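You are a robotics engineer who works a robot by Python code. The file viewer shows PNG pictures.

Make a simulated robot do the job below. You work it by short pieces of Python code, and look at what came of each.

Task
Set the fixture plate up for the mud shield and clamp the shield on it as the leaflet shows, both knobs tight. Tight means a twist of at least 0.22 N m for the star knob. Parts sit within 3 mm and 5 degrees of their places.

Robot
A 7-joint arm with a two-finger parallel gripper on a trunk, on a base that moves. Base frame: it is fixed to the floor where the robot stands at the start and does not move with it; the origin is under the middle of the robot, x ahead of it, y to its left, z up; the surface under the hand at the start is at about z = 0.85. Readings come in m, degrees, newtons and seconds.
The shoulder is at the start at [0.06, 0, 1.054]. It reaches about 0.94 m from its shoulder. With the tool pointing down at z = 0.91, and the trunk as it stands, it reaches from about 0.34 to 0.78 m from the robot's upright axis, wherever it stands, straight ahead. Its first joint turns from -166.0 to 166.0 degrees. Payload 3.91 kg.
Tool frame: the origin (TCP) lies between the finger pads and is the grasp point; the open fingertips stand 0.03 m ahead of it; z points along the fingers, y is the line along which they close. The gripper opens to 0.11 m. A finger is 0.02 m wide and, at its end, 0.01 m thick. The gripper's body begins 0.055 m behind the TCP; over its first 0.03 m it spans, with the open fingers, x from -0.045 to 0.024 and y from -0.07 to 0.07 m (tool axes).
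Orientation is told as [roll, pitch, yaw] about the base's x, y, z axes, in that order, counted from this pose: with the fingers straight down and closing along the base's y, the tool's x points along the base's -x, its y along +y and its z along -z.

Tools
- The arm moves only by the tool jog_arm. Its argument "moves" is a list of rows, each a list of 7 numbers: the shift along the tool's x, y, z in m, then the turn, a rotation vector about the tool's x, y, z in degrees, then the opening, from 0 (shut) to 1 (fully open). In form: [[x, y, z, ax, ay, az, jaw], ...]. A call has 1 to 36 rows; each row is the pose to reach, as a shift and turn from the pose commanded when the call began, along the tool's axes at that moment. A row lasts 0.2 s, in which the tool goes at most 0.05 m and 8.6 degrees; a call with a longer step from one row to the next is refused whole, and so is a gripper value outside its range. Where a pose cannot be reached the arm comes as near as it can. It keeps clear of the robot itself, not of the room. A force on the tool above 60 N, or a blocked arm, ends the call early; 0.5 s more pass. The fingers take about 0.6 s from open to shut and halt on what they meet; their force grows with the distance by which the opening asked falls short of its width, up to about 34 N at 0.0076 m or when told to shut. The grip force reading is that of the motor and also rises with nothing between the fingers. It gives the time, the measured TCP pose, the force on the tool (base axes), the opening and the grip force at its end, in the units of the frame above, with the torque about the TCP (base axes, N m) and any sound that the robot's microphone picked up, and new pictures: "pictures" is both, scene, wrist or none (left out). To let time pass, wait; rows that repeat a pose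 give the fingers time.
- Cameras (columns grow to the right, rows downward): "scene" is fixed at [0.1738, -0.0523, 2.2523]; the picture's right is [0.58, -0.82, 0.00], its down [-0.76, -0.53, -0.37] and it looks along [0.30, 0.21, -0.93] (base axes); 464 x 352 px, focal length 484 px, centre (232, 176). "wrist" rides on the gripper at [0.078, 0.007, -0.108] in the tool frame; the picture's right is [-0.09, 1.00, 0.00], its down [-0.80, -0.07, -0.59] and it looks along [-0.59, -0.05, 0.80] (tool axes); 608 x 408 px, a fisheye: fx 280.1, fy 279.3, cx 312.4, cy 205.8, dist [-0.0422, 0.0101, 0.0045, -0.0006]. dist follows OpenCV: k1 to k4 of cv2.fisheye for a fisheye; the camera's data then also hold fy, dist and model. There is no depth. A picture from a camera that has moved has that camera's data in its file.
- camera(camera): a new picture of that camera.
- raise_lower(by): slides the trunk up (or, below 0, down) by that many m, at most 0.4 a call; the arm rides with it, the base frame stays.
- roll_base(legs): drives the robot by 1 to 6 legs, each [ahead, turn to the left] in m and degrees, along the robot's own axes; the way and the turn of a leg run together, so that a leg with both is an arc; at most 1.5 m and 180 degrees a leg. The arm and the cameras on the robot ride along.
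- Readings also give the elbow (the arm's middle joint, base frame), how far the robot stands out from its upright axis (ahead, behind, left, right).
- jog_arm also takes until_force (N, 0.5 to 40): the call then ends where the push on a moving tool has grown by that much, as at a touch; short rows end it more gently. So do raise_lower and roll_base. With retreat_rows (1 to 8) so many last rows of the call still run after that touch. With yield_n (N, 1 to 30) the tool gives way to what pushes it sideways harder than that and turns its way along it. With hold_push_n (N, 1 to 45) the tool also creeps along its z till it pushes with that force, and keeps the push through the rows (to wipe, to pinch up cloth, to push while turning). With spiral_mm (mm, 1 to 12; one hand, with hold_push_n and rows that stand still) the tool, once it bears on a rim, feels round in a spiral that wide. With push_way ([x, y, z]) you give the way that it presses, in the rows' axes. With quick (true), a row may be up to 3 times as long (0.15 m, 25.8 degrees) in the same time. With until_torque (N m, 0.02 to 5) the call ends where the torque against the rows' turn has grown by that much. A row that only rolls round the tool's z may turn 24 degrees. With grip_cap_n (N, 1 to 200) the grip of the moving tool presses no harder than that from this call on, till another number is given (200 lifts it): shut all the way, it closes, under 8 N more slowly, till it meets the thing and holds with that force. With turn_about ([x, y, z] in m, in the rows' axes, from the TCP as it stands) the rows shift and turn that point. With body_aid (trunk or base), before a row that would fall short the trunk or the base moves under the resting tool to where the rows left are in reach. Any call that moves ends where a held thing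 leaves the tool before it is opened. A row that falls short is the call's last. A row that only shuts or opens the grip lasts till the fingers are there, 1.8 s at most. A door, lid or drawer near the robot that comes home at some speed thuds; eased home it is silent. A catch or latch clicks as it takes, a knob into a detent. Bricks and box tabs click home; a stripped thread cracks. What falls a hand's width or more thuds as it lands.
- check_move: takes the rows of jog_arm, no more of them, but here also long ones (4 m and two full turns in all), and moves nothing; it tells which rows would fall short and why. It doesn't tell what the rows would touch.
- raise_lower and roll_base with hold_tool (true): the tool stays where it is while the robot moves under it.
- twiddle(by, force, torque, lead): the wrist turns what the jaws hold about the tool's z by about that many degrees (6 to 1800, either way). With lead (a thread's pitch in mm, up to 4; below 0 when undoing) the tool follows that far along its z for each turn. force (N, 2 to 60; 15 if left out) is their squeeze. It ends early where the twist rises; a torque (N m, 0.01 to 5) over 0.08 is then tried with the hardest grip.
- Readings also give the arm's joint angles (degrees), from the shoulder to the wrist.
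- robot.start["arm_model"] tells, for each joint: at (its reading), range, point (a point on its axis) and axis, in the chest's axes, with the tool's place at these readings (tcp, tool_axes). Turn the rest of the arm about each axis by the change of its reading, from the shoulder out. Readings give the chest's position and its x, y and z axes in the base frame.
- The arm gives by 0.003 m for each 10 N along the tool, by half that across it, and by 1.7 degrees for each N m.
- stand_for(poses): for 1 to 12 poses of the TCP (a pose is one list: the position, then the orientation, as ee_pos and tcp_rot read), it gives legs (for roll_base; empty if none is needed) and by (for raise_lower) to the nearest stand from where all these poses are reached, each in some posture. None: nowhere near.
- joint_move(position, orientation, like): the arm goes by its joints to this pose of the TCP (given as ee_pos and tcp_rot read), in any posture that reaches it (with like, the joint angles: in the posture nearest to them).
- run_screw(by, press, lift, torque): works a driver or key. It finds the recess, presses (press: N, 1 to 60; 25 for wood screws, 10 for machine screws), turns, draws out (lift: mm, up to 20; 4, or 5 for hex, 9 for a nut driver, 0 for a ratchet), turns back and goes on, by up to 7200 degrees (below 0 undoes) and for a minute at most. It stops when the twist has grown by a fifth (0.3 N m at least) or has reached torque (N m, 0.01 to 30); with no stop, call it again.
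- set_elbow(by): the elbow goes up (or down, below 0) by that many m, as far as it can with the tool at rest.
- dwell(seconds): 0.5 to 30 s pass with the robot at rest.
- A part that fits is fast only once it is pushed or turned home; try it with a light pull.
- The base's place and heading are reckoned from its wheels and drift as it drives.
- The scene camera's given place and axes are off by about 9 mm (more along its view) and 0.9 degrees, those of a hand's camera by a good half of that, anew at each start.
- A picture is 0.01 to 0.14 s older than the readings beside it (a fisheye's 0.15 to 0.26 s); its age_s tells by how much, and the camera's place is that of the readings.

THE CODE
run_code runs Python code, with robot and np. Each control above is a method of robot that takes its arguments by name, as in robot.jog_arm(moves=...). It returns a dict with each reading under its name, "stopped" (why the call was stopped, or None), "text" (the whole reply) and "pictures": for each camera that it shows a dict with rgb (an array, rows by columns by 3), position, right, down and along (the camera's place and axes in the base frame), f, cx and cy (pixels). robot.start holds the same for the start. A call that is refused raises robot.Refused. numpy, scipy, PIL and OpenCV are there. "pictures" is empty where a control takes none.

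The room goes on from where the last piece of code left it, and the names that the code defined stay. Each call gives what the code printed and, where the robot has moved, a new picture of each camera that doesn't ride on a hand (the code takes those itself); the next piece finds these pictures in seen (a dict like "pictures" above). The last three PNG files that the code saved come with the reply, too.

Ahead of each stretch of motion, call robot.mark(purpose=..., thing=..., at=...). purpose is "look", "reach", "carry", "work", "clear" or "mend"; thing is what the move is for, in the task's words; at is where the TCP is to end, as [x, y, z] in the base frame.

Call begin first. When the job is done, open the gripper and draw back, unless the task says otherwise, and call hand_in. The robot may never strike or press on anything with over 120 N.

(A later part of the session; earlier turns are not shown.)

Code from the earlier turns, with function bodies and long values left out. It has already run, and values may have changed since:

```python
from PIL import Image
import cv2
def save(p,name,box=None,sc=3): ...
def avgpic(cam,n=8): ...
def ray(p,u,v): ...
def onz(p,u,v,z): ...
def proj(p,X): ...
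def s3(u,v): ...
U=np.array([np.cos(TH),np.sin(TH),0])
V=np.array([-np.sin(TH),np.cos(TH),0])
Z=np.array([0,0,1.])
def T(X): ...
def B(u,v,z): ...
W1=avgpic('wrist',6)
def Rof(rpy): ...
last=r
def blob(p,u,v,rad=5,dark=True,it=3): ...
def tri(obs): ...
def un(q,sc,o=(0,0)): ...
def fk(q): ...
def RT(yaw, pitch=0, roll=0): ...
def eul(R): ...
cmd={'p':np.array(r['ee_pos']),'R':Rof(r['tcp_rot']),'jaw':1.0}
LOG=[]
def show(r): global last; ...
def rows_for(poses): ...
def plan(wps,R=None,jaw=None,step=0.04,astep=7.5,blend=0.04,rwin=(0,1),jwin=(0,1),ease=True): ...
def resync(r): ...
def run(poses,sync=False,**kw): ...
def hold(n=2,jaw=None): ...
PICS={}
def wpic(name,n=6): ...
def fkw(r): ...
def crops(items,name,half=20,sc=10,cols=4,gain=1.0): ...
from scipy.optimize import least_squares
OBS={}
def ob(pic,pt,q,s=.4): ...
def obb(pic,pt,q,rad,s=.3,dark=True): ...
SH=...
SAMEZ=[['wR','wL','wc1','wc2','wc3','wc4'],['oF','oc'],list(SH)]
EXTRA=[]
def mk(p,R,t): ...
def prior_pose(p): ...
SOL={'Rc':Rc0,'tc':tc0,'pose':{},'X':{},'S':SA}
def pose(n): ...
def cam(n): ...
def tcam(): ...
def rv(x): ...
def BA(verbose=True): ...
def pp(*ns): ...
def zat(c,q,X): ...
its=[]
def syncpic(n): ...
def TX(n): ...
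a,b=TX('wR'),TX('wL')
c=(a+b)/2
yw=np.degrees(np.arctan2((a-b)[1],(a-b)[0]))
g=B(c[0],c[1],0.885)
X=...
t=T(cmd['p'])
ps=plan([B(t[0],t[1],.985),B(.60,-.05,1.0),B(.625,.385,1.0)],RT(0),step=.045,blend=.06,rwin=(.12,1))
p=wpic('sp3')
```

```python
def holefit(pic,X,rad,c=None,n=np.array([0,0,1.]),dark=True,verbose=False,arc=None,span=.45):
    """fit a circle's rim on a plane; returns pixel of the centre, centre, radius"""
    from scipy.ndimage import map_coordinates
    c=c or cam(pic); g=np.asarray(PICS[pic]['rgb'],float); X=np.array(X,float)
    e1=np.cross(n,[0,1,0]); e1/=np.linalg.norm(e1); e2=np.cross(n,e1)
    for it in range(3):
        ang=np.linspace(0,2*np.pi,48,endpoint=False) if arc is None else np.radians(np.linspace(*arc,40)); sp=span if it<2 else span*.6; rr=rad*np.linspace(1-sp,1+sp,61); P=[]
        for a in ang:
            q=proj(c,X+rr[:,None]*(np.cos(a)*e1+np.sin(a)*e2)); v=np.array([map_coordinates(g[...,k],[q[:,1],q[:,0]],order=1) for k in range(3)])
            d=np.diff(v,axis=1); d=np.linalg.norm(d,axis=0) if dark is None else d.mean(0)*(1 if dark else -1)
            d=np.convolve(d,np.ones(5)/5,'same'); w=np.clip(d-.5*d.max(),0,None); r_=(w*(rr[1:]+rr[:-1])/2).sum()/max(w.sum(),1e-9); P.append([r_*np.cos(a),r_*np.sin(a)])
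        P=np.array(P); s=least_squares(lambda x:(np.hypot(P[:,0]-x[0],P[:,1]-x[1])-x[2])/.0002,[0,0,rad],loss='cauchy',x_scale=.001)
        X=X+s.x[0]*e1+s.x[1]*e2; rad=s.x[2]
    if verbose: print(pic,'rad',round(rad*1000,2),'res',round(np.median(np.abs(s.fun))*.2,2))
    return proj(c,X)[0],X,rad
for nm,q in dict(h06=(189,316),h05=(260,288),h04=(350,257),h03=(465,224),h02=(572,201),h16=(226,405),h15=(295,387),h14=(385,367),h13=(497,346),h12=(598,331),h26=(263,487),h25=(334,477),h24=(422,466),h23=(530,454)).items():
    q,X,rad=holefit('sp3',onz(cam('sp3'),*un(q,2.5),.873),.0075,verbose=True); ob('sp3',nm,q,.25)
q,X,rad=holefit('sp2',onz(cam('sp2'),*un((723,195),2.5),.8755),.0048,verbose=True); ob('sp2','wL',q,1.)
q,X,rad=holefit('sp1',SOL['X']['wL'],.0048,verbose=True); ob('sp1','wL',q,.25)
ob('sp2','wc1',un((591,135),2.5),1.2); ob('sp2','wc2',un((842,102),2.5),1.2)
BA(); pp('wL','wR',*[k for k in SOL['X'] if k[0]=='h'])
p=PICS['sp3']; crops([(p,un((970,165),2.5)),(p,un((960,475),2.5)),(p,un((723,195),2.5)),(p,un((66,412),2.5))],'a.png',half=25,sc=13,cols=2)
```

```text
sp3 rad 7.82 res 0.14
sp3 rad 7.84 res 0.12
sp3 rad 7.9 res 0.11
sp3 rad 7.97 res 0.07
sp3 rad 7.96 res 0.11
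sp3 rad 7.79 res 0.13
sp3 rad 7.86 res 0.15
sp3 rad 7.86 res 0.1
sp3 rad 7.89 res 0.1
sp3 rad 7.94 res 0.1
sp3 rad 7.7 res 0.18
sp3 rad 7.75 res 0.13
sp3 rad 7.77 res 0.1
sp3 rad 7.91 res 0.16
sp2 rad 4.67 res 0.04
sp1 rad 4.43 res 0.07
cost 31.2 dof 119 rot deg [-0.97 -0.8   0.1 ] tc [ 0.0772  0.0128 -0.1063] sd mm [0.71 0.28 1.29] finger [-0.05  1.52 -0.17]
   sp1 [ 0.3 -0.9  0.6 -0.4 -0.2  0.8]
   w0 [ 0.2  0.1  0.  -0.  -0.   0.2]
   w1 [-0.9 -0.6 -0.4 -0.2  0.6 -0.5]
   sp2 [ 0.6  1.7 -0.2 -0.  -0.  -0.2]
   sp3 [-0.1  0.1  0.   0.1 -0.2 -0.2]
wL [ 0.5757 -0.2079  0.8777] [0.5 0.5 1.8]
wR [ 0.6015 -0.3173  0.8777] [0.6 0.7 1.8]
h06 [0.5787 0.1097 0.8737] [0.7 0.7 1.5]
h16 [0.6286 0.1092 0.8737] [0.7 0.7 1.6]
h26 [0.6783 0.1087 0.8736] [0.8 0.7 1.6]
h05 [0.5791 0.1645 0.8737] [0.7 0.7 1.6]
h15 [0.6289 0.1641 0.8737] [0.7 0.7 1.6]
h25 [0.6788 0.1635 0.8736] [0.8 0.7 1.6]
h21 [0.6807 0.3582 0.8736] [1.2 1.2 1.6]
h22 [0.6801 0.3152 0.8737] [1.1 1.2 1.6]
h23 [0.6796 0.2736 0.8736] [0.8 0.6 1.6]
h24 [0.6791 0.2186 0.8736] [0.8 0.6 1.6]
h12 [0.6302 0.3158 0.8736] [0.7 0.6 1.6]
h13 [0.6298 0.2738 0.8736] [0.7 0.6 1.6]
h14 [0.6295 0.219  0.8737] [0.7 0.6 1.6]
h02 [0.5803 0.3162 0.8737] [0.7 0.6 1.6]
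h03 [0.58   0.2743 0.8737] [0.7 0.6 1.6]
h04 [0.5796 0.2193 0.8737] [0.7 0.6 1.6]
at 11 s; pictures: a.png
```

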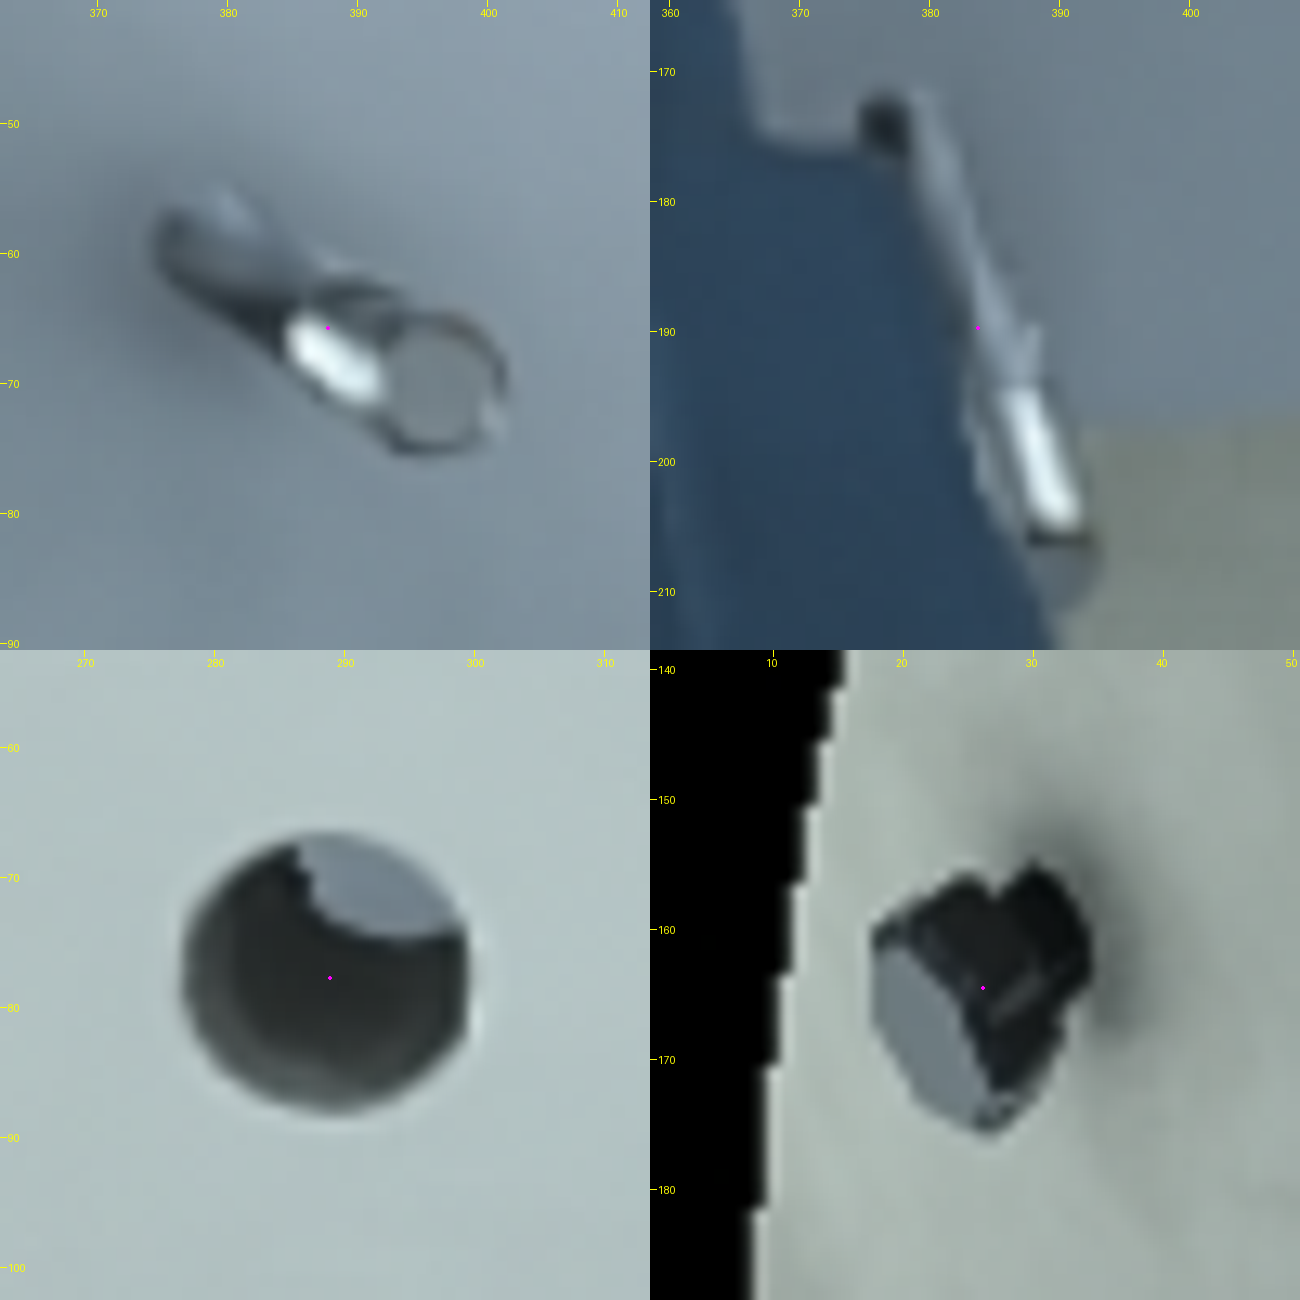

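```python
for k in ('wL','wc1','wc2'): del OBS[('sp2',k)]
ob('sp3','sNb',(378.6,59.3),.5);ob('sp3','sNt',(396.2,70),.3);ob('sp3','sFb',(378.2,174.6),.5);ob('sp3','sFt',(389.3,208.2),.6)
ob('S','sFb',un((272,174),7,(65,110)),.7);ob('S','sFt',un((243,120),7,(65,110)),.7);ob('S','sNb',un((186,395),7,(65,110)),.7);ob('S','sNt',un((150,347),7,(65,110)),.7)
SAMEZ[2]+=['sNb','sFb']; SAMEZ.append(['sNt','sFt'])
EXTRA[:]=[lambda P:(P['sNb']-P['sNt'])[:2]/.0001,lambda P:(P['sFb']-P['sFt'])[:2]/.0001,lambda P:(np.linalg.norm(P['sNt']-P['sFt'])-np.linalg.norm(P['wL']-P['wR']))/.0003]
BA(); pp('wL','wR','sNb','sNt','sFb','sFt','h12','h16','h02','h22')
print(np.linalg.norm(SOL['X']['sNt']-SOL['X']['sFt']))
tc_=tcam(); t2,R2=pose('sp2'); zt=t2[2]-SOL['X']['wL'][2]; print('top z in tool',zt)
for z in (zt-.001,zt,zt+.001):
    q,X,rad=holefit('sp3',onz(tc_,288.6,77.4,z),.0047,c=tc_); print(z,X,rad)
def edgefit(pic,c,A,Bp,half=.002,n=25):
    from scipy.ndimage import map_coordinates
    g=np.asarray(PICS[pic]['rgb'],float); A=np.array(A,float);Bp=np.array(Bp,float); d=(Bp-A)/np.linalg.norm(Bp-A); nn=np.cross([0,0,1],d); nn/=np.linalg.norm(nn); rr=np.linspace(-half,half,61); out=[]
    for t in np.linspace(0,1,n):
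        X=A+(Bp-A)*t; q=proj(c,X+rr[:,None]*nn); v=np.array([map_coordinates(g[...,k],[q[:,1],q[:,0]],order=1) for k in range(3)])
        dd=np.convolve(np.linalg.norm(np.diff(v,axis=1),axis=0),np.ones(5)/5,'same'); w=np.clip(dd-.5*dd.max(),0,None); out.append(X+nn*(w*(rr[1:]+rr[:-1])/2).sum()/w.sum())
    return np.array(out)
for s in(-1,1):
    E=edgefit('sp2',tc_,[.065,s*.02,zt],[-.03,s*.02,zt],n=40); f=np.polyfit(E[:,0],E[:,1],1); print('sp2',s,np.degrees(f[0]),f[1],np.std(E[:,1]-np.polyval(f,E[:,0])))
    E=edgefit('sp3',tc_,[.065,s*.02,zt],[-.01,s*.02,zt],n=40); f=np.polyfit(E[:,0],E[:,1],1); print('sp3',s,np.degrees(f[0]),f[1],np.std(E[:,1]-np.polyval(f,E[:,0])))
E=edgefit('sp2',tc_,[.070,-.017,zt],[.070,.017,zt],half=.001); print(E.mean(0),np.degrees(np.polyfit(E[:,1],E[:,0],1)[0]))
an=np.linspace(0,2*np.pi,24); q,X,rad=holefit('sp3',onz(tc_,288.6,77.4,zt),.0047,c=tc_)
circ=lambda X,r:np.array(X)+r*np.stack([np.cos(an),np.sin(an),0*an],1)
p=PICS['sp3']; c3=cam('sp3')
crops([(p,un((970,165),2.5),proj(c3,np.r_[circ(SOL['X']['sNb'],.004),circ(SOL['X']['sNt'],.004)])),(p,un((960,475),2.5),proj(c3,np.r_[circ(SOL['X']['sFb'],.004),circ(SOL['X']['sFt'],.004)])),(p,un((723,195),2.5),proj(tc_,np.r_[circ(X,rad),circ(X+[0,0,.03],rad)]))],'a.png',half=25,sc=13,cols=2)
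```

```text
cost 27.3 dof 126 rot deg [-0.98 -0.74  0.11] tc [ 0.0769  0.0126 -0.1057] sd mm [0.72 0.28 1.29] finger [-0.11  1.12 -0.19]
   sp1 [ 0.9  0.3  0.3 -0.1 -0.3  0.7]
   w0 [ 0.2  0.1 -0.1 -0.2  0.   0.2]
   w1 [-0.7 -0.5 -0.4 -0.2  0.4 -0.5]
   sp3 [-0.1  0.2  0.2  0.1 -0.3 -0.3]
wL [ 0.5763 -0.2079  0.8771] [0.6 0.5 1.8]
wR [ 0.6021 -0.317   0.8771] [0.7 0.7 1.7]
sNb [0.5756 0.4425 0.8732] [0.7 0.7 1.6]
sNt [0.5756 0.4426 0.9269] [0.7 0.7 1.7]
sFb [0.6877 0.4416 0.8732] [0.9 0.8 1.6]
sFt [0.6877 0.4416 0.9267] [0.9 0.8 1.7]
h12 [0.6307 0.3159 0.8732] [0.7 0.5 1.6]
h16 [0.629  0.1095 0.8732] [0.7 0.7 1.5]
h02 [0.5808 0.3163 0.8732] [0.7 0.5 1.6]
h22 [0.6806 0.3156 0.8732] [1.1 1.1 1.6]
0.11204821136661974
top z in tool 0.009315886317714406
0.008315886317714405 [ 0.0561 -0.0001  0.0083] 0.004575083418053506
0.009315886317714406 [ 0.056  -0.0002  0.0093] 0.004615157636283784
0.010315886317714407 [ 0.0558 -0.0003  0.0103] 0.004655230368610907
sp2 -1 -0.028135779359743728 -0.02033345308307321 0.00016164455065975687
sp3 -1 -0.33284320355371655 -0.020395677959386634 0.0003062934770088026
sp2 1 -0.031188694204311296 0.0201941192938775 0.00019829808167288126
sp3 1 0.17235720480911546 0.01997704908702229 0.00022641899061096775
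[ 0.0701 -0.      0.0093] 0.06016312003942785
at 11 s; pictures: a.png
```

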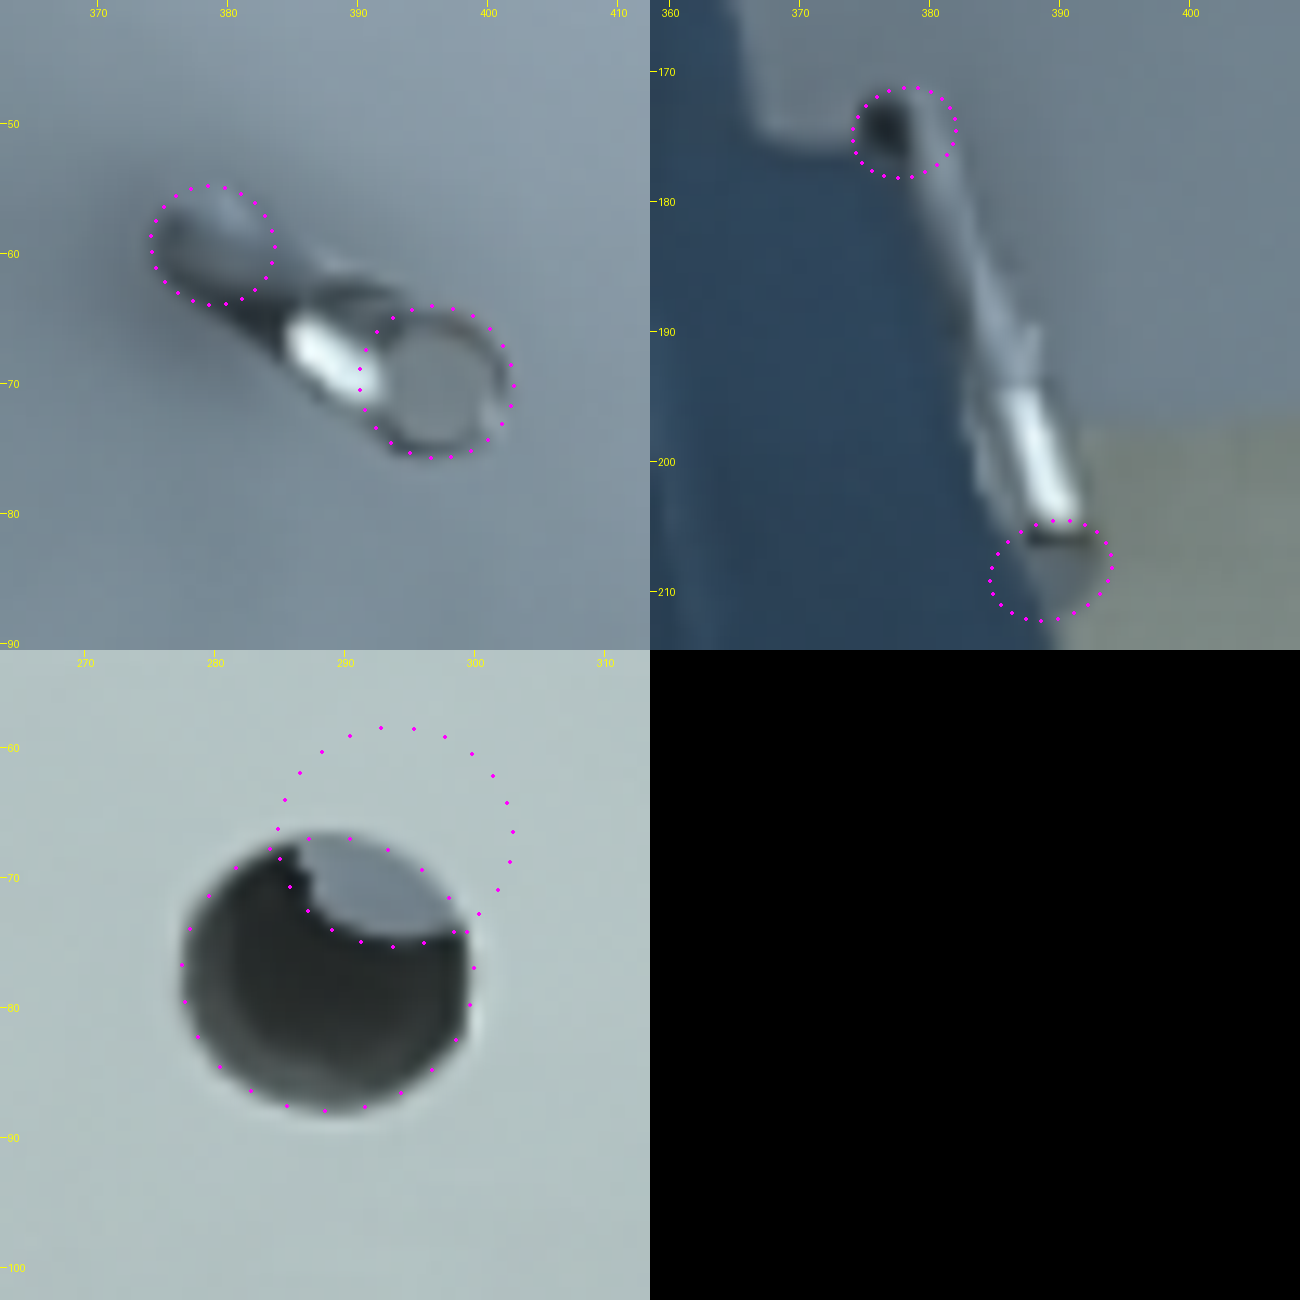

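```python
syncpic('sp3')
SC=(TX('sNt')+TX('sFt'))/2; PY=-0.47
ps=plan([B(SC[0],SC[1],.995),B(SC[0],SC[1],.972)],RT(PY),step=.025,blend=.02)
r=run(ps+[ps[-1]]); p=wpic('sp4'); save(p,'w.png',sc=2.5)
def addholes(pic,names,verbose=False):
    for nm in names:
        X=SOL['X'].get(nm)
        if X is None: X=onz(cam('S'),*OBS[('S',nm)][0],SOL['X']['h12'][2])
        q,Y,rad=holefit(pic,X,.0079); 
        ok=abs(rad-.0079)<.0006
        if verbose or not ok: print(nm,(T(Y-X)*1000).round(2),round(rad*1000,2),'' if ok else 'skipped')
        if ok: ob(pic,nm,q,.25)
```

```text
t 12.9 stopped: None
 ee [0.6368 0.4425 0.9714] [ 0.2 -0.2 -0.5] cmd [0.6317 0.4421 0.972 ] [ 0.    0.   -0.47] fk [0.6363 0.4425 0.971 ] [ 0.19 -0.23 -0.63]
 F [-0.  -0.4 -1.5] M [ 0.01 -0.   -0.01] gap 0.0395 34.0 q [-39.3, 42.0, 26.3, 81.2, -19.9, 61.1, 69.8] trunk [-0.499, 0.111] chest [0.2421, 0.0438, 1.0528]
  {"joints allow a turn about the tool's z of": [150.0, -270.0]}
sp4 cam off (ee) [ 0.0778  0.0098 -0.108 ] (cmd) [ 0.0727  0.0103 -0.1074]
at 13 s; pictures: scene, w.png
```

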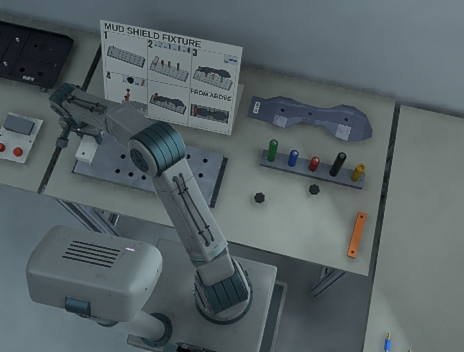

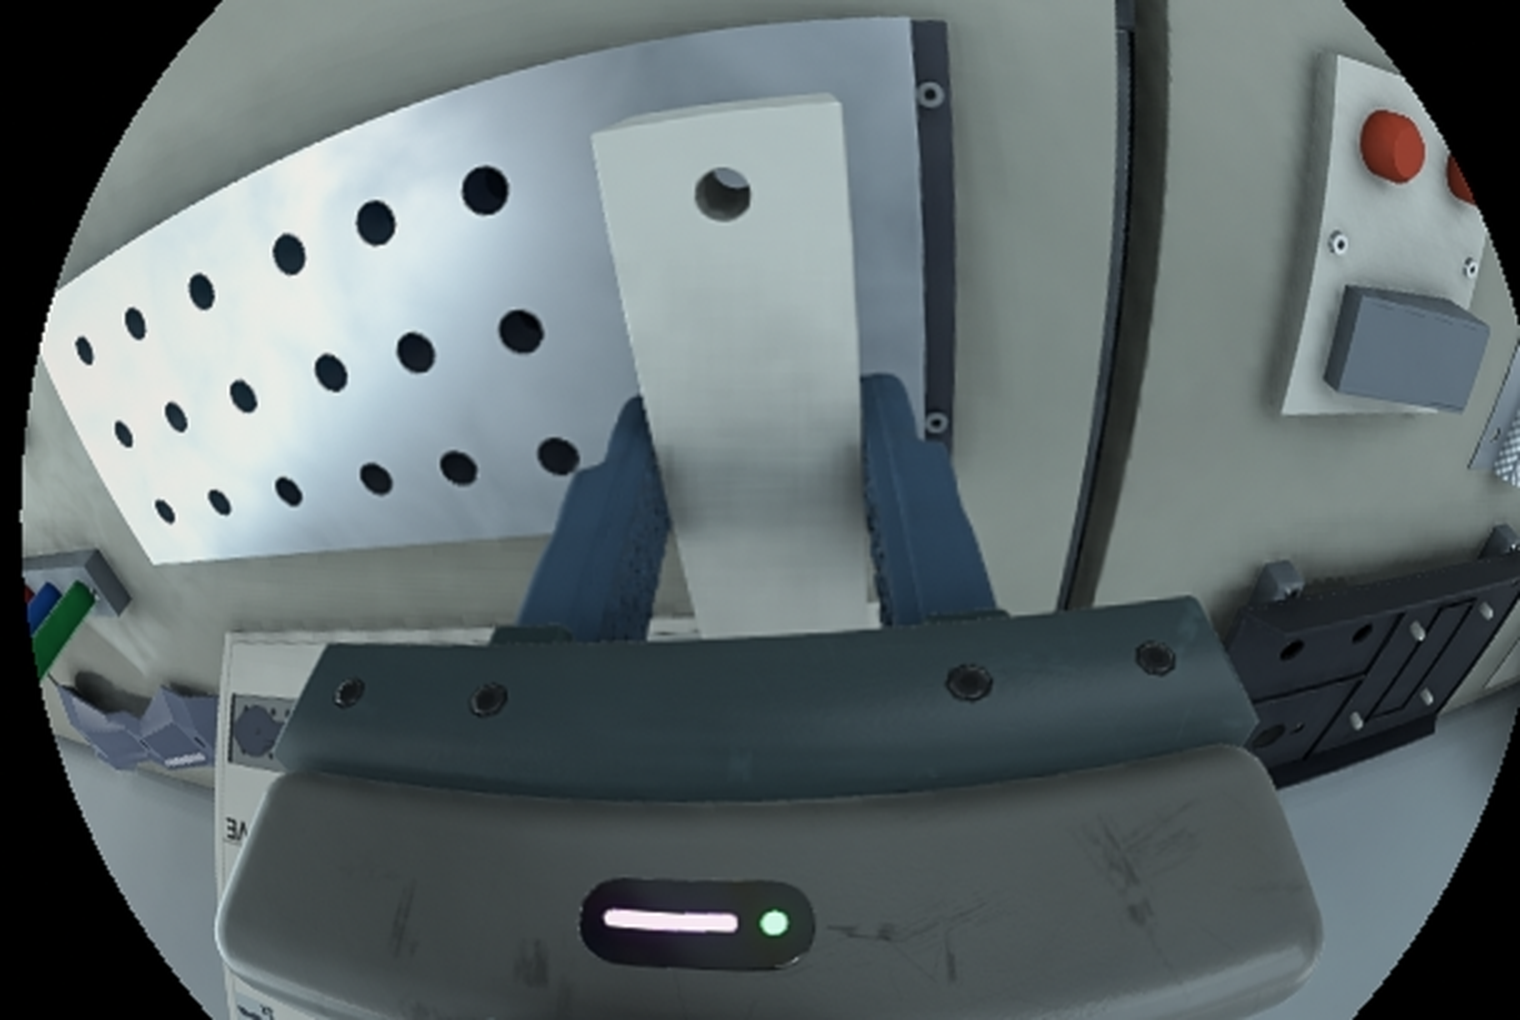

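```python
addholes('sp4',[k for k in SH if k!='h21'],True)
BA(); pp('sNt','sFt','h11')
def tp(n): t,R=pose(n); print(n,T(t),eul(R).round(2)); return t,R
t,R=tp('sp4'); print(R.T@(SOL['X']['sNt']-t),R.T@(SOL['X']['sFt']-t))
print(last['text'])
for L in LOG: print(L['r']['robot x, y, heading'],L['r']['chest axes'],L['r']['chest position'])
```

```text
h22 [-0.09  2.15  0.  ] 7.93 
h23 [0.18 2.27 0.  ] 7.87 
h24 [0.36 2.58 0.  ] 7.81 
h25 [0.39 2.7  0.  ] 7.71 
h26 [0.59 2.98 0.  ] 7.96 
h11 [0.09 1.79 0.  ] 7.89 
h12 [0.31 2.04 0.  ] 7.93 
h13 [0.47 2.17 0.  ] 7.96 
h14 [0.44 2.22 0.  ] 7.86 
h15 [0.84 2.39 0.  ] 8.04 
h16 [0.92 2.6  0.  ] 7.77 
h01 [0.15 1.65 0.  ] 8.04 
h02 [0.52 1.81 0.  ] 8.0 
h03 [0.64 1.82 0.  ] 7.95 
h04 [0.77 2.03 0.  ] 7.94 
h05 [0.78 1.88 0.  ] 7.98 
h06 [1.02 1.92 0.  ] 7.75 
cost 35.2 dof 160 rot deg [-1.03 -0.77  0.14] tc [ 0.0771  0.0127 -0.1057] sd mm [0.7  0.25 1.29] finger [-0.09  1.2  -0.2 ]
   sp1 [ 1.   0.3  0.3 -0.1 -0.3  0.7]
   w0 [ 0.2  0.1 -0.2 -0.3  0.   0.2]
   w1 [-0.7 -0.6 -0.4 -0.4  0.4 -0.4]
   sp3 [-0.3  1.7 -0.2  0.3 -0.1  0.3]
   sp4 [ 0.1 -1.2  0.6  0.1 -0.2 -0.9]
sNt [0.5759 0.4434 0.9264] [0.7 0.6 1.7]
sFt [0.6881 0.4425 0.9263] [0.8 0.7 1.7]
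h11 [0.6312 0.3597 0.8726] [0.7 0.5 1.5]
sp4 [0.6367 0.4422 0.9716] [ 0.19 -0.23 -0.62]
[0.061  0.0005 0.045 ] [-0.0512  0.0008  0.0455]
time: 12.9
ee_pos: [0.4359, 0.6413, 0.9714]
tcp_rot: [0.2, -0.2, 20.5]
force: [0.1, -0.4, -1.5]
wrist_torque: [0.01, 0.0, -0.01]
finger_gap: 0.0395
finger_force: 34.0
joint angles: [-39.3, 42.0, 26.3, 81.2, -19.9, 61.1, 69.8]
elbow: [0.4225, 0.3178, 1.3135]
joints allow a turn about the tool's z of: [150.0, -270.0]
trunk travel left (down, up): [-0.499, 0.111]
robot x, y, heading: [0.2419, 0.0416, 20.9]
stands out: [0.443, 0.25, 0.546, 0.258]
chest position: [0.2421, 0.0438, 1.0528]
chest axes: [[0.9344, 0.3563, -0.0001], [-0.3563, 0.9344, -0.0003], [0.0, 0.0004, 1.0]]
[0.2419, 0.0416, 20.9] [[0.9344, 0.3563, 0.0], [-0.3563, 0.9344, 0.0], [0.0001, 0.0, 1.0]] [0.2421, 0.0434, 1.0531]
[0.2419, 0.0416, 20.9] [[0.9344, 0.3563, 0.0], [-0.3563, 0.9344, 0.0], [0.0, 0.0, 1.0]] [0.2421, 0.0434, 1.0531]
[0.2419, 0.0416, 20.9] [[0.9343, 0.3564, -0.0001], [-0.3564, 0.9343, -0.0001], [0.0, 0.0001, 1.0]] [0.2421, 0.0435, 1.0528]
[0.2419, 0.0416, 20.9] [[0.9344, 0.3563, -0.0001], [-0.3563, 0.9344, -0.0003], [0.0, 0.0004, 1.0]] [0.2421, 0.0438, 1.0528]
at 13 s; pictures: none, as the robot has not moved
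```

```python
syncpic('sp4')
SC=(TX('sNt')+TX('sFt'))/2
g=B(SC[0],SC[1]+.0001,.969)
r=run([(g,RT(PY),0.)]*2); p=wpic('sp5')
def locate(pic,pts=None,sr=.07):
    """pose of one picture from known points"""
    bs=[b for (a,b) in OBS if a==pic and b in SOL['X']]; X=np.array([SOL['X'][b] for b in bs]); q=np.array([OBS[(pic,b)][0] for b in bs]); s=np.array([OBS[(pic,b)][1] for b in bs])
    t0,R0_=prior_pose(PICS[pic])
    def f(x):
        R=rv(x[3:]*np.radians(sr))@R0_; t=t0+x[:3]*.001
        return np.r_[x,((proj(mk(W1,R@SOL['Rc'],t+R@SOL['tc']),X)-q)/s[:,None]).ravel()]
    so=least_squares(f,np.zeros(6),loss='soft_l1',f_scale=2.); x=so.x; SOL['pose'][pic]=(t0+x[:3]*.001,rv(x[3:]*np.radians(sr))@R0_)
    print('locate',pic,len(bs),'cost',round(2*so.cost,1),'shift mm',T(x[:3]).round(2),x[3:].round(1)); return tp(pic)
addholes('sp5',[k for k in SH if k!='h21']); t,R=locate('sp5'); print(R.T@(SOL['X']['sNt']-t),R.T@(SOL['X']['sFt']-t))
crops([(p,un((723,195),2.5),proj(cam('sp5'),circ(SOL['X']['sNt'],.004)))],'a.png',half=25,sc=13,cols=2)
```

```text
t 13.5 stopped: None
 ee [0.6316 0.4448 0.97  ] [-0.1  0.1  0. ] cmd [0.632  0.4431 0.969 ] [ 0.    0.   -0.47] fk [0.6313 0.4435 0.9684] [-0.03  0.3  -0.12]
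 F [ 0.1 -0.3 -2.4] M [-0.03 -0.01  0.  ] gap 0.0395 33.7 q [-39.5, 42.2, 26.5, 81.4, -19.7, 61.2, 69.6] trunk [-0.499, 0.111] chest [0.2421, 0.0437, 1.0528]
  {"joints allow a turn about the tool's z of": [150.0, -270.0]}
sp5 cam off (ee) [ 0.0768  0.009  -0.1075] (cmd) [ 0.0772  0.0107 -0.1085]
locate sp5 17 cost 2.7 shift mm [ 0.71 -0.15 -0.36] [ 0.4  0.1 -0.4]
sp5 [0.6325 0.4444 0.9692] [-0.04  0.18 -0.08]
[ 0.0565 -0.0011  0.0429] [-0.0557 -0.0018  0.0427]
at 14 s; pictures: scene, a.png
```

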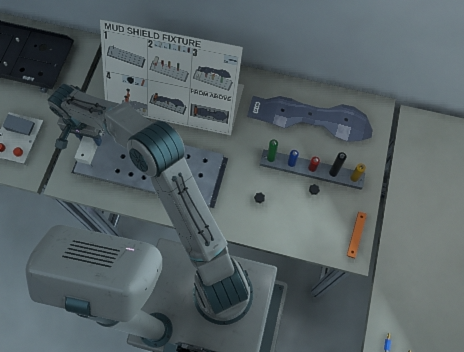

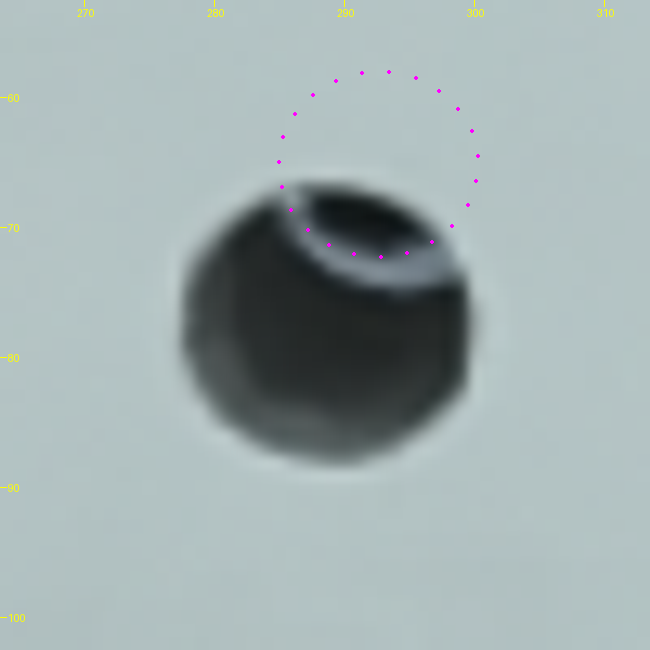

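```python
syncpic('sp5')
g=B(SC[0]+.0001,SC[1]+.0004,.968); Rg=RT(PY+.05)
ps=[(g,Rg,0.)]+[(g-[0,0,d],Rg,0.) for d in (.001,.003,.005,.007,.010,.014)]
r=run(ps,until_force=6); print(r['text'][:200]); p=wpic('sp6')
addholes('sp6',[k for k in SH if k not in('h21','h06')]); t,R=locate('sp6'); print(R.T@(SOL['X']['sNt']-t),R.T@(SOL['X']['sFt']-t))
crops([(p,un((723,195),2.5),proj(cam('sp6'),circ(SOL['X']['sNt'],.004)))],'a.png',half=25,sc=13,cols=2)
```

```text
t 15.2 stopped: stopped in row 6: the force on the tool changed by as much as was asked; the commanded pose now lies on the row's line, as far along as the tool got
 ee [0.629  0.4452 0.9656] [ 0.   0.  -0.7] cmd [0.629  0.4452 0.9656] [ 0.   0.  -0.7] fk [0.6306 0.4445 0.9649] [-0.04 -0.05 -0.65]
 F [-0.8 -0.4 -1.8] M [-0.01 -0.05 -0.04] gap 0.0395 34.3 q [-39.3, 42.5, 27.2, 81.8, -20.8, 60.7, 71.1] trunk [-0.498, 0.112] chest [0.2427, 0.0441, 1.053]
  {"joints allow a turn about the tool's z of": [150.0, -270.0], 'stopped in row 6': "the force on the tool changed by as much as was asked; the commanded pose now lies on the row's line, as far along as the tool got"}
time: 15.2
ee_pos: [0.4277, 0.6411, 0.9656]
tcp_rot: [0.0, 0.0, 20.3]
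force: [-0.6, -0.7, -1.8]
wrist_torque: [0.01, -0.05, -0.04]
finger_gap: 0.0395
finger_force: 34.3
joint angles: [-39.3, 42.5, 27.
sp6 cam off (ee) [ 0.0769  0.0085 -0.107 ] (cmd) [ 0.0769  0.0085 -0.107 ]
locate sp6 16 cost 3.5 shift mm [ 1.15 -0.36 -0.22] [ 0.1 -0.5  0.2]
sp6 [0.6309 0.4447 0.9651] [-0.02 -0.06 -0.67]
[ 0.055  -0.0019  0.0386] [-0.0572 -0.0015  0.0388]
at 15 s; pictures: scene, a.png
```

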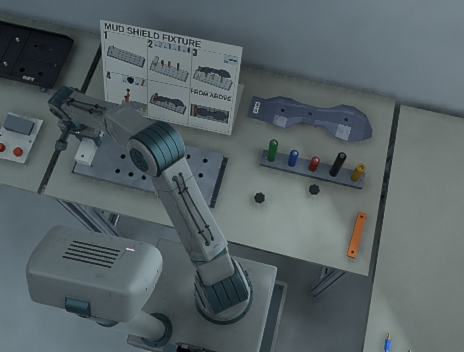

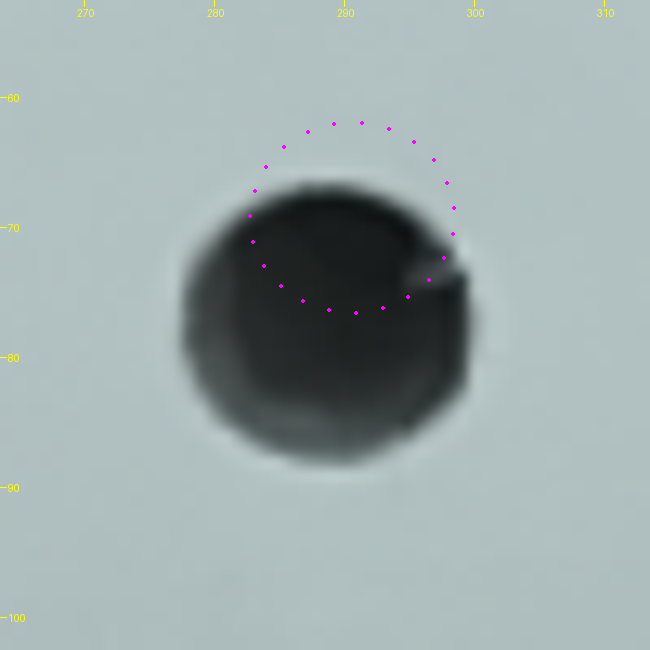

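```python
syncpic('sp6')
p0=cmd['p'].copy(); d=B(.0011,-.0015,0); Rg=cmd['R']
ps=[(p0+d*f,Rg,0.) for f in (.5,1,1,1,1,1)]
r=run(ps,hold_push_n=4,sync=True); print(r['text'][-400:]); p=wpic('sp7')
addholes('sp7',[k for k in SH if k not in('h21','h06')]); t,R=locate('sp7'); print(R.T@(SOL['X']['sNt']-t),R.T@(SOL['X']['sFt']-t))
crops([(p,un((723,195),2.5),proj(cam('sp7'),circ(SOL['X']['sNt'],.004)))],'a.png',half=25,sc=13,cols=2,gain=2)
```

```text
t 16.6 stopped: None
 ee [0.63   0.4439 0.9648] [ 0.  -0.1 -0.7] cmd [0.63   0.4439 0.9648] [ 0.  -0.1 -0.7] fk [0.6318 0.4421 0.9648] [-0.03 -0.25 -0.74]
 F [-2.   1.   2.5] M [-0.01 -0.22  0.03] gap 0.0395 33.9 q [-39.1, 42.3, 27.1, 82.2, -20.9, 60.4, 71.1] trunk [-0.498, 0.112] chest [0.2425, 0.0439, 1.0531]
  {'mean force': [-0.91, 0.49, 2.88], "joints allow a turn about the tool's z of": [150.0, -270.0]}
s: [-39.1, 42.3, 27.1, 82.2, -20.9, 60.4, 71.1]
elbow: [0.4238, 0.3163, 1.3097]
joints allow a turn about the tool's z of: [150.0, -270.0]
trunk travel left (down, up): [-0.498, 0.112]
robot x, y, heading: [0.2419, 0.0416, 20.9]
stands out: [0.437, 0.25, 0.546, 0.258]
chest position: [0.2425, 0.0439, 1.0531]
chest axes: [[0.9343, 0.3564, 0.0002], [-0.3564, 0.9343, -0.0001], [-0.0002, 0.0001, 1.0]]
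sp7 cam off (ee) [ 0.0774  0.0094 -0.1084] (cmd) [ 0.0774  0.0094 -0.1084]
locate sp7 16 cost 3.8 shift mm [ 0.56 -0.58 -0.25] [ 0.3 -0.3  0.5]
sp7 [0.6313 0.443  0.9646] [ 0.   -0.19 -0.68]
[ 0.0555 -0.0003  0.0381] [-0.0567  0.0001  0.0385]
at 17 s; pictures: scene, a.png
```

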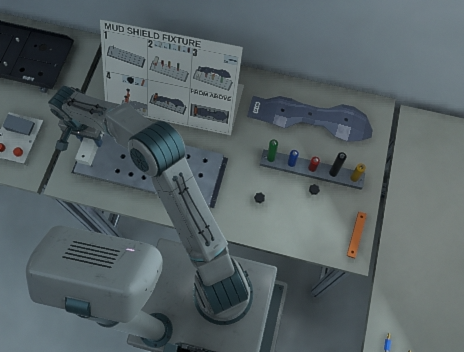

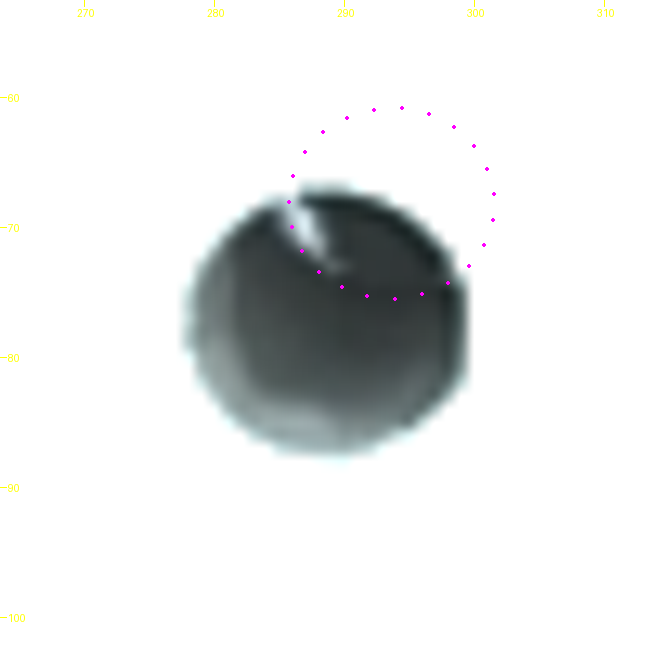

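```python
syncpic('sp7')
p0=cmd['p'].copy(); d=B(.0012,.0002,0); Rg=rv([0,0,np.radians(.15)])@cmd['R']
ps=[(p0+d*f,Rg,0.) for f in (.4,.7,1,1,1,1,1,1)]
r=run(ps,hold_push_n=3,sync=True); p=wpic('sp8')
addholes('sp8',[k for k in SH if k not in('h21','h06')]); t,R=locate('sp8'); print(R.T@(SOL['X']['sNt']-t),R.T@(SOL['X']['sFt']-t))
crops([(p,un((723,195),2.5),proj(cam('sp8'),circ(SOL['X']['sNt'],.004)))],'a.png',half=25,sc=13,cols=2,gain=2)
```

```text
t 18.7 stopped: None
 ee [0.6315 0.4443 0.9584] [-0.   0.1 -0.7] cmd [0.6315 0.4443 0.9584] [-0.   0.1 -0.7] fk [0.6335 0.4424 0.9573] [-0.05 -0.06 -0.74]
 F [-0.3  0.1 -1.1] M [-0.02 -0.05  0.01] gap 0.0395 33.4 q [-39.1, 43.0, 26.9, 82.2, -21.0, 59.8, 71.0] trunk [-0.498, 0.112] chest [0.2427, 0.0441, 1.0531]
  {'mean force': [0.21, 0.15, -2.23], "joints allow a turn about the tool's z of": [150.0, -270.0]}
sp8 cam off (ee) [ 0.0771  0.0078 -0.1079] (cmd) [ 0.0771  0.0078 -0.1079]
locate sp8 16 cost 3.9 shift mm [ 0.16 -1.23 -0.52] [ 0.1 -0.   0.4]
sp8 [0.6324 0.4425 0.9576] [-0.02  0.03 -0.68]
[0.0566 0.0002 0.0312] [-0.0557  0.0007  0.0313]
at 19 s; pictures: scene, a.png
```

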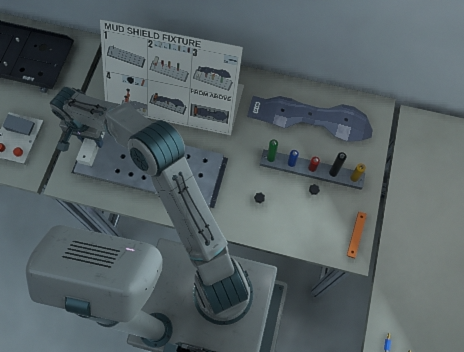

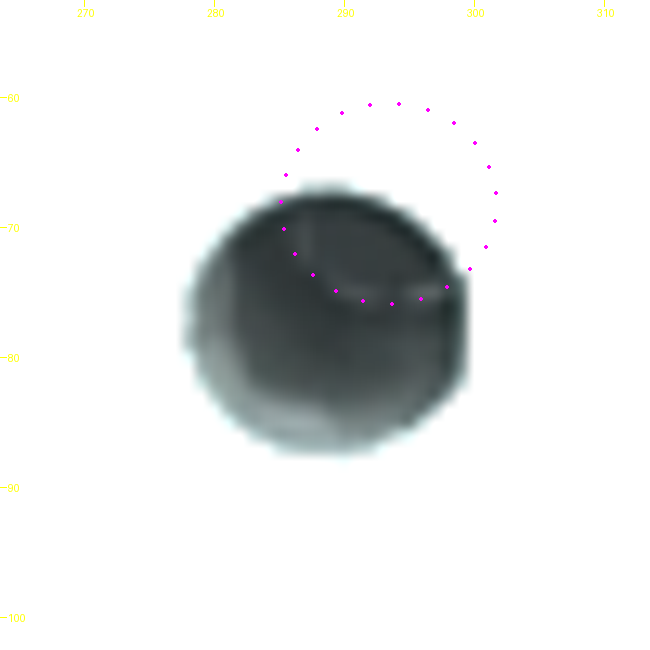

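```python
syncpic('sp8')
p0=cmd['p'].copy(); Rg=cmd['R']
ps=[(p0+B(0,0,-d),Rg,0.) for d in np.r_[np.arange(.005,.046,.005),.048,.051,.054]]
r=run(ps,until_force=10); p=wpic('sp9')
addholes('sp9',[k for k in SH if k[2] in '1234']); t,R=locate('sp9'); print(R.T@(SOL['X']['sNb']-t),R.T@(SOL['X']['sFb']-t))
save(p,'w.png',sc=2)
```

```text
t 21.8 stopped: stopped in row 12: the force on the tool changed by as much as was asked; the commanded pose now lies on the row's line, as far along as the tool got
 ee [0.6322 0.4436 0.9105] [-0.1 -0.1 -0.6] cmd [0.6322 0.4436 0.9105] [-0.1 -0.1 -0.6] fk [0.6325 0.4433 0.9105] [-0.06 -0.18 -0.62]
 F [-0.9 -0.1  0.4] M [-0.09 -0.2  -0.01] gap 0.0395 34.2 q [-40.3, 46.4, 25.0, 84.0, -22.3, 54.5, 72.0] trunk [-0.498, 0.112] chest [0.2426, 0.044, 1.053]
  {"joints allow a turn about the tool's z of": [150.0, -270.0], 'stopped in row 12': "the force on the tool changed by as much as was asked; the commanded pose now lies on the row's line, as far along as the tool got"}
sp9 cam off (ee) [ 0.0776  0.0086 -0.1078] (cmd) [ 0.0776  0.0086 -0.1078]
locate sp9 12 cost 8.7 shift mm [ 0.01 -0.38 -0.  ] [ 0.7 -0.4 -0.7]
sp9 [0.6325 0.4432 0.9105] [-0.05 -0.17 -0.66]
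[ 0.0567 -0.0004  0.0377] [-0.0555  0.      0.038 ]
at 22 s; pictures: scene, w.png
```

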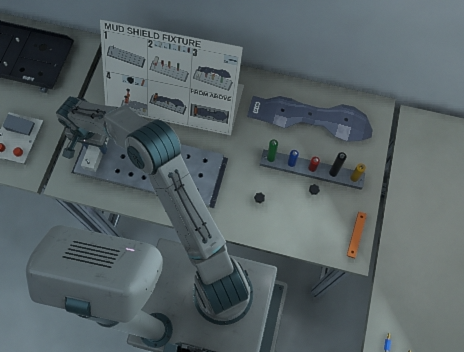

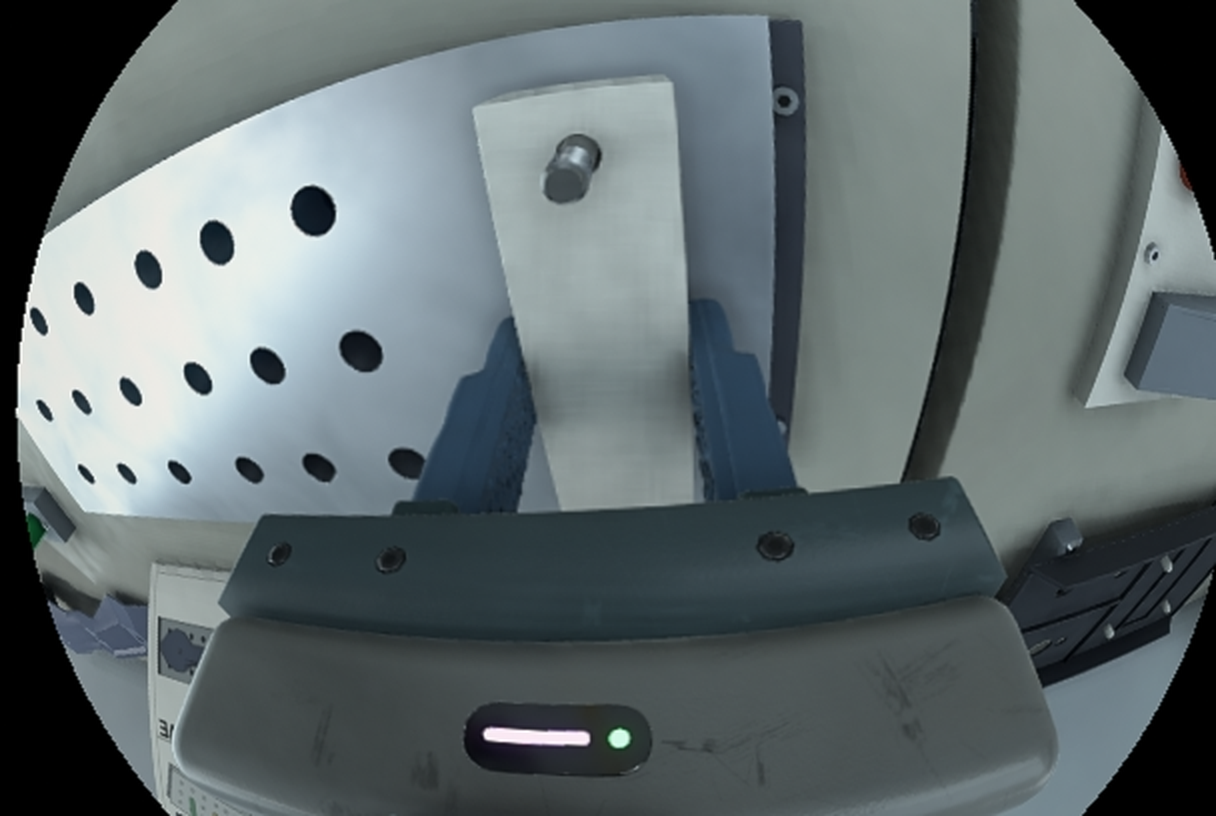

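```python
ob('sp9','sNt',un((565,184),2),.7)
syncpic('sp9')
t=T(cmd['p'])
robot.mark(purpose='clear',thing='white spacer block',at=list(B(t[0],t[1],.97)))
ps=hold(1,jaw=.55); cmd['jaw']=.55
ps+=plan([B(t[0],t[1],1.02),B(.70,.22,1.07)],RT(-90),step=.04,blend=.06,rwin=(.13,1),astep=8.3)
print(robot.check_move(moves=rows_for(ps))['text'])
r=run(ps); p=wpic('lf1'); save(p,'w.png',sc=2.5)
def leaf(pic,name,u0=.785,ppm=3200,vr=(.50,.05),sr=(.32,0)):
    c=cam(pic); vs=np.arange(vr[0],vr[1],-1/ppm); ss=np.arange(sr[0],sr[1],-1/ppm); vv,s_=np.meshgrid(vs,ss)
    X=(u0+s_*.47)[...,None]*U+vv[...,None]*V+(.848+s_*.883)[...,None]*Z; q=proj(c,X.reshape(-1,3)).reshape(*vv.shape,2).astype(np.float32)
    Image.fromarray(np.clip(cv2.remap(PICS[pic]['rgb'].astype(np.float32),q[...,0],q[...,1],cv2.INTER_CUBIC),0,255).astype(np.uint8)).save(name)
leaf('lf1','l.png')
```

```text
every row is in reach
t 25.2 stopped: None
 ee [0.702  0.2214 1.0692] [  0.2   0.1 -89.8] cmd [0.7  0.22 1.07] [  0.   0. -90.] fk [0.703  0.2207 1.0704] [  0.04   0.1  -89.77]
 F [-0.  -0.1 -0.2] M [-0.02  0.01 -0.01] gap 0.0605 0.1 q [-29.4, 18.0, 5.4, 99.5, -1.8, 62.5, 125.0] trunk [-0.498, 0.112] chest [0.2427, 0.0439, 1.0531]
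  {"joints allow a turn about the tool's z of": [50.0, -350.0]}
lf1 cam off (ee) [ 0.0788  0.0085 -0.1099] (cmd) [ 0.0802  0.0104 -0.1091]
at 25 s; pictures: scene, w.png, l.png
```

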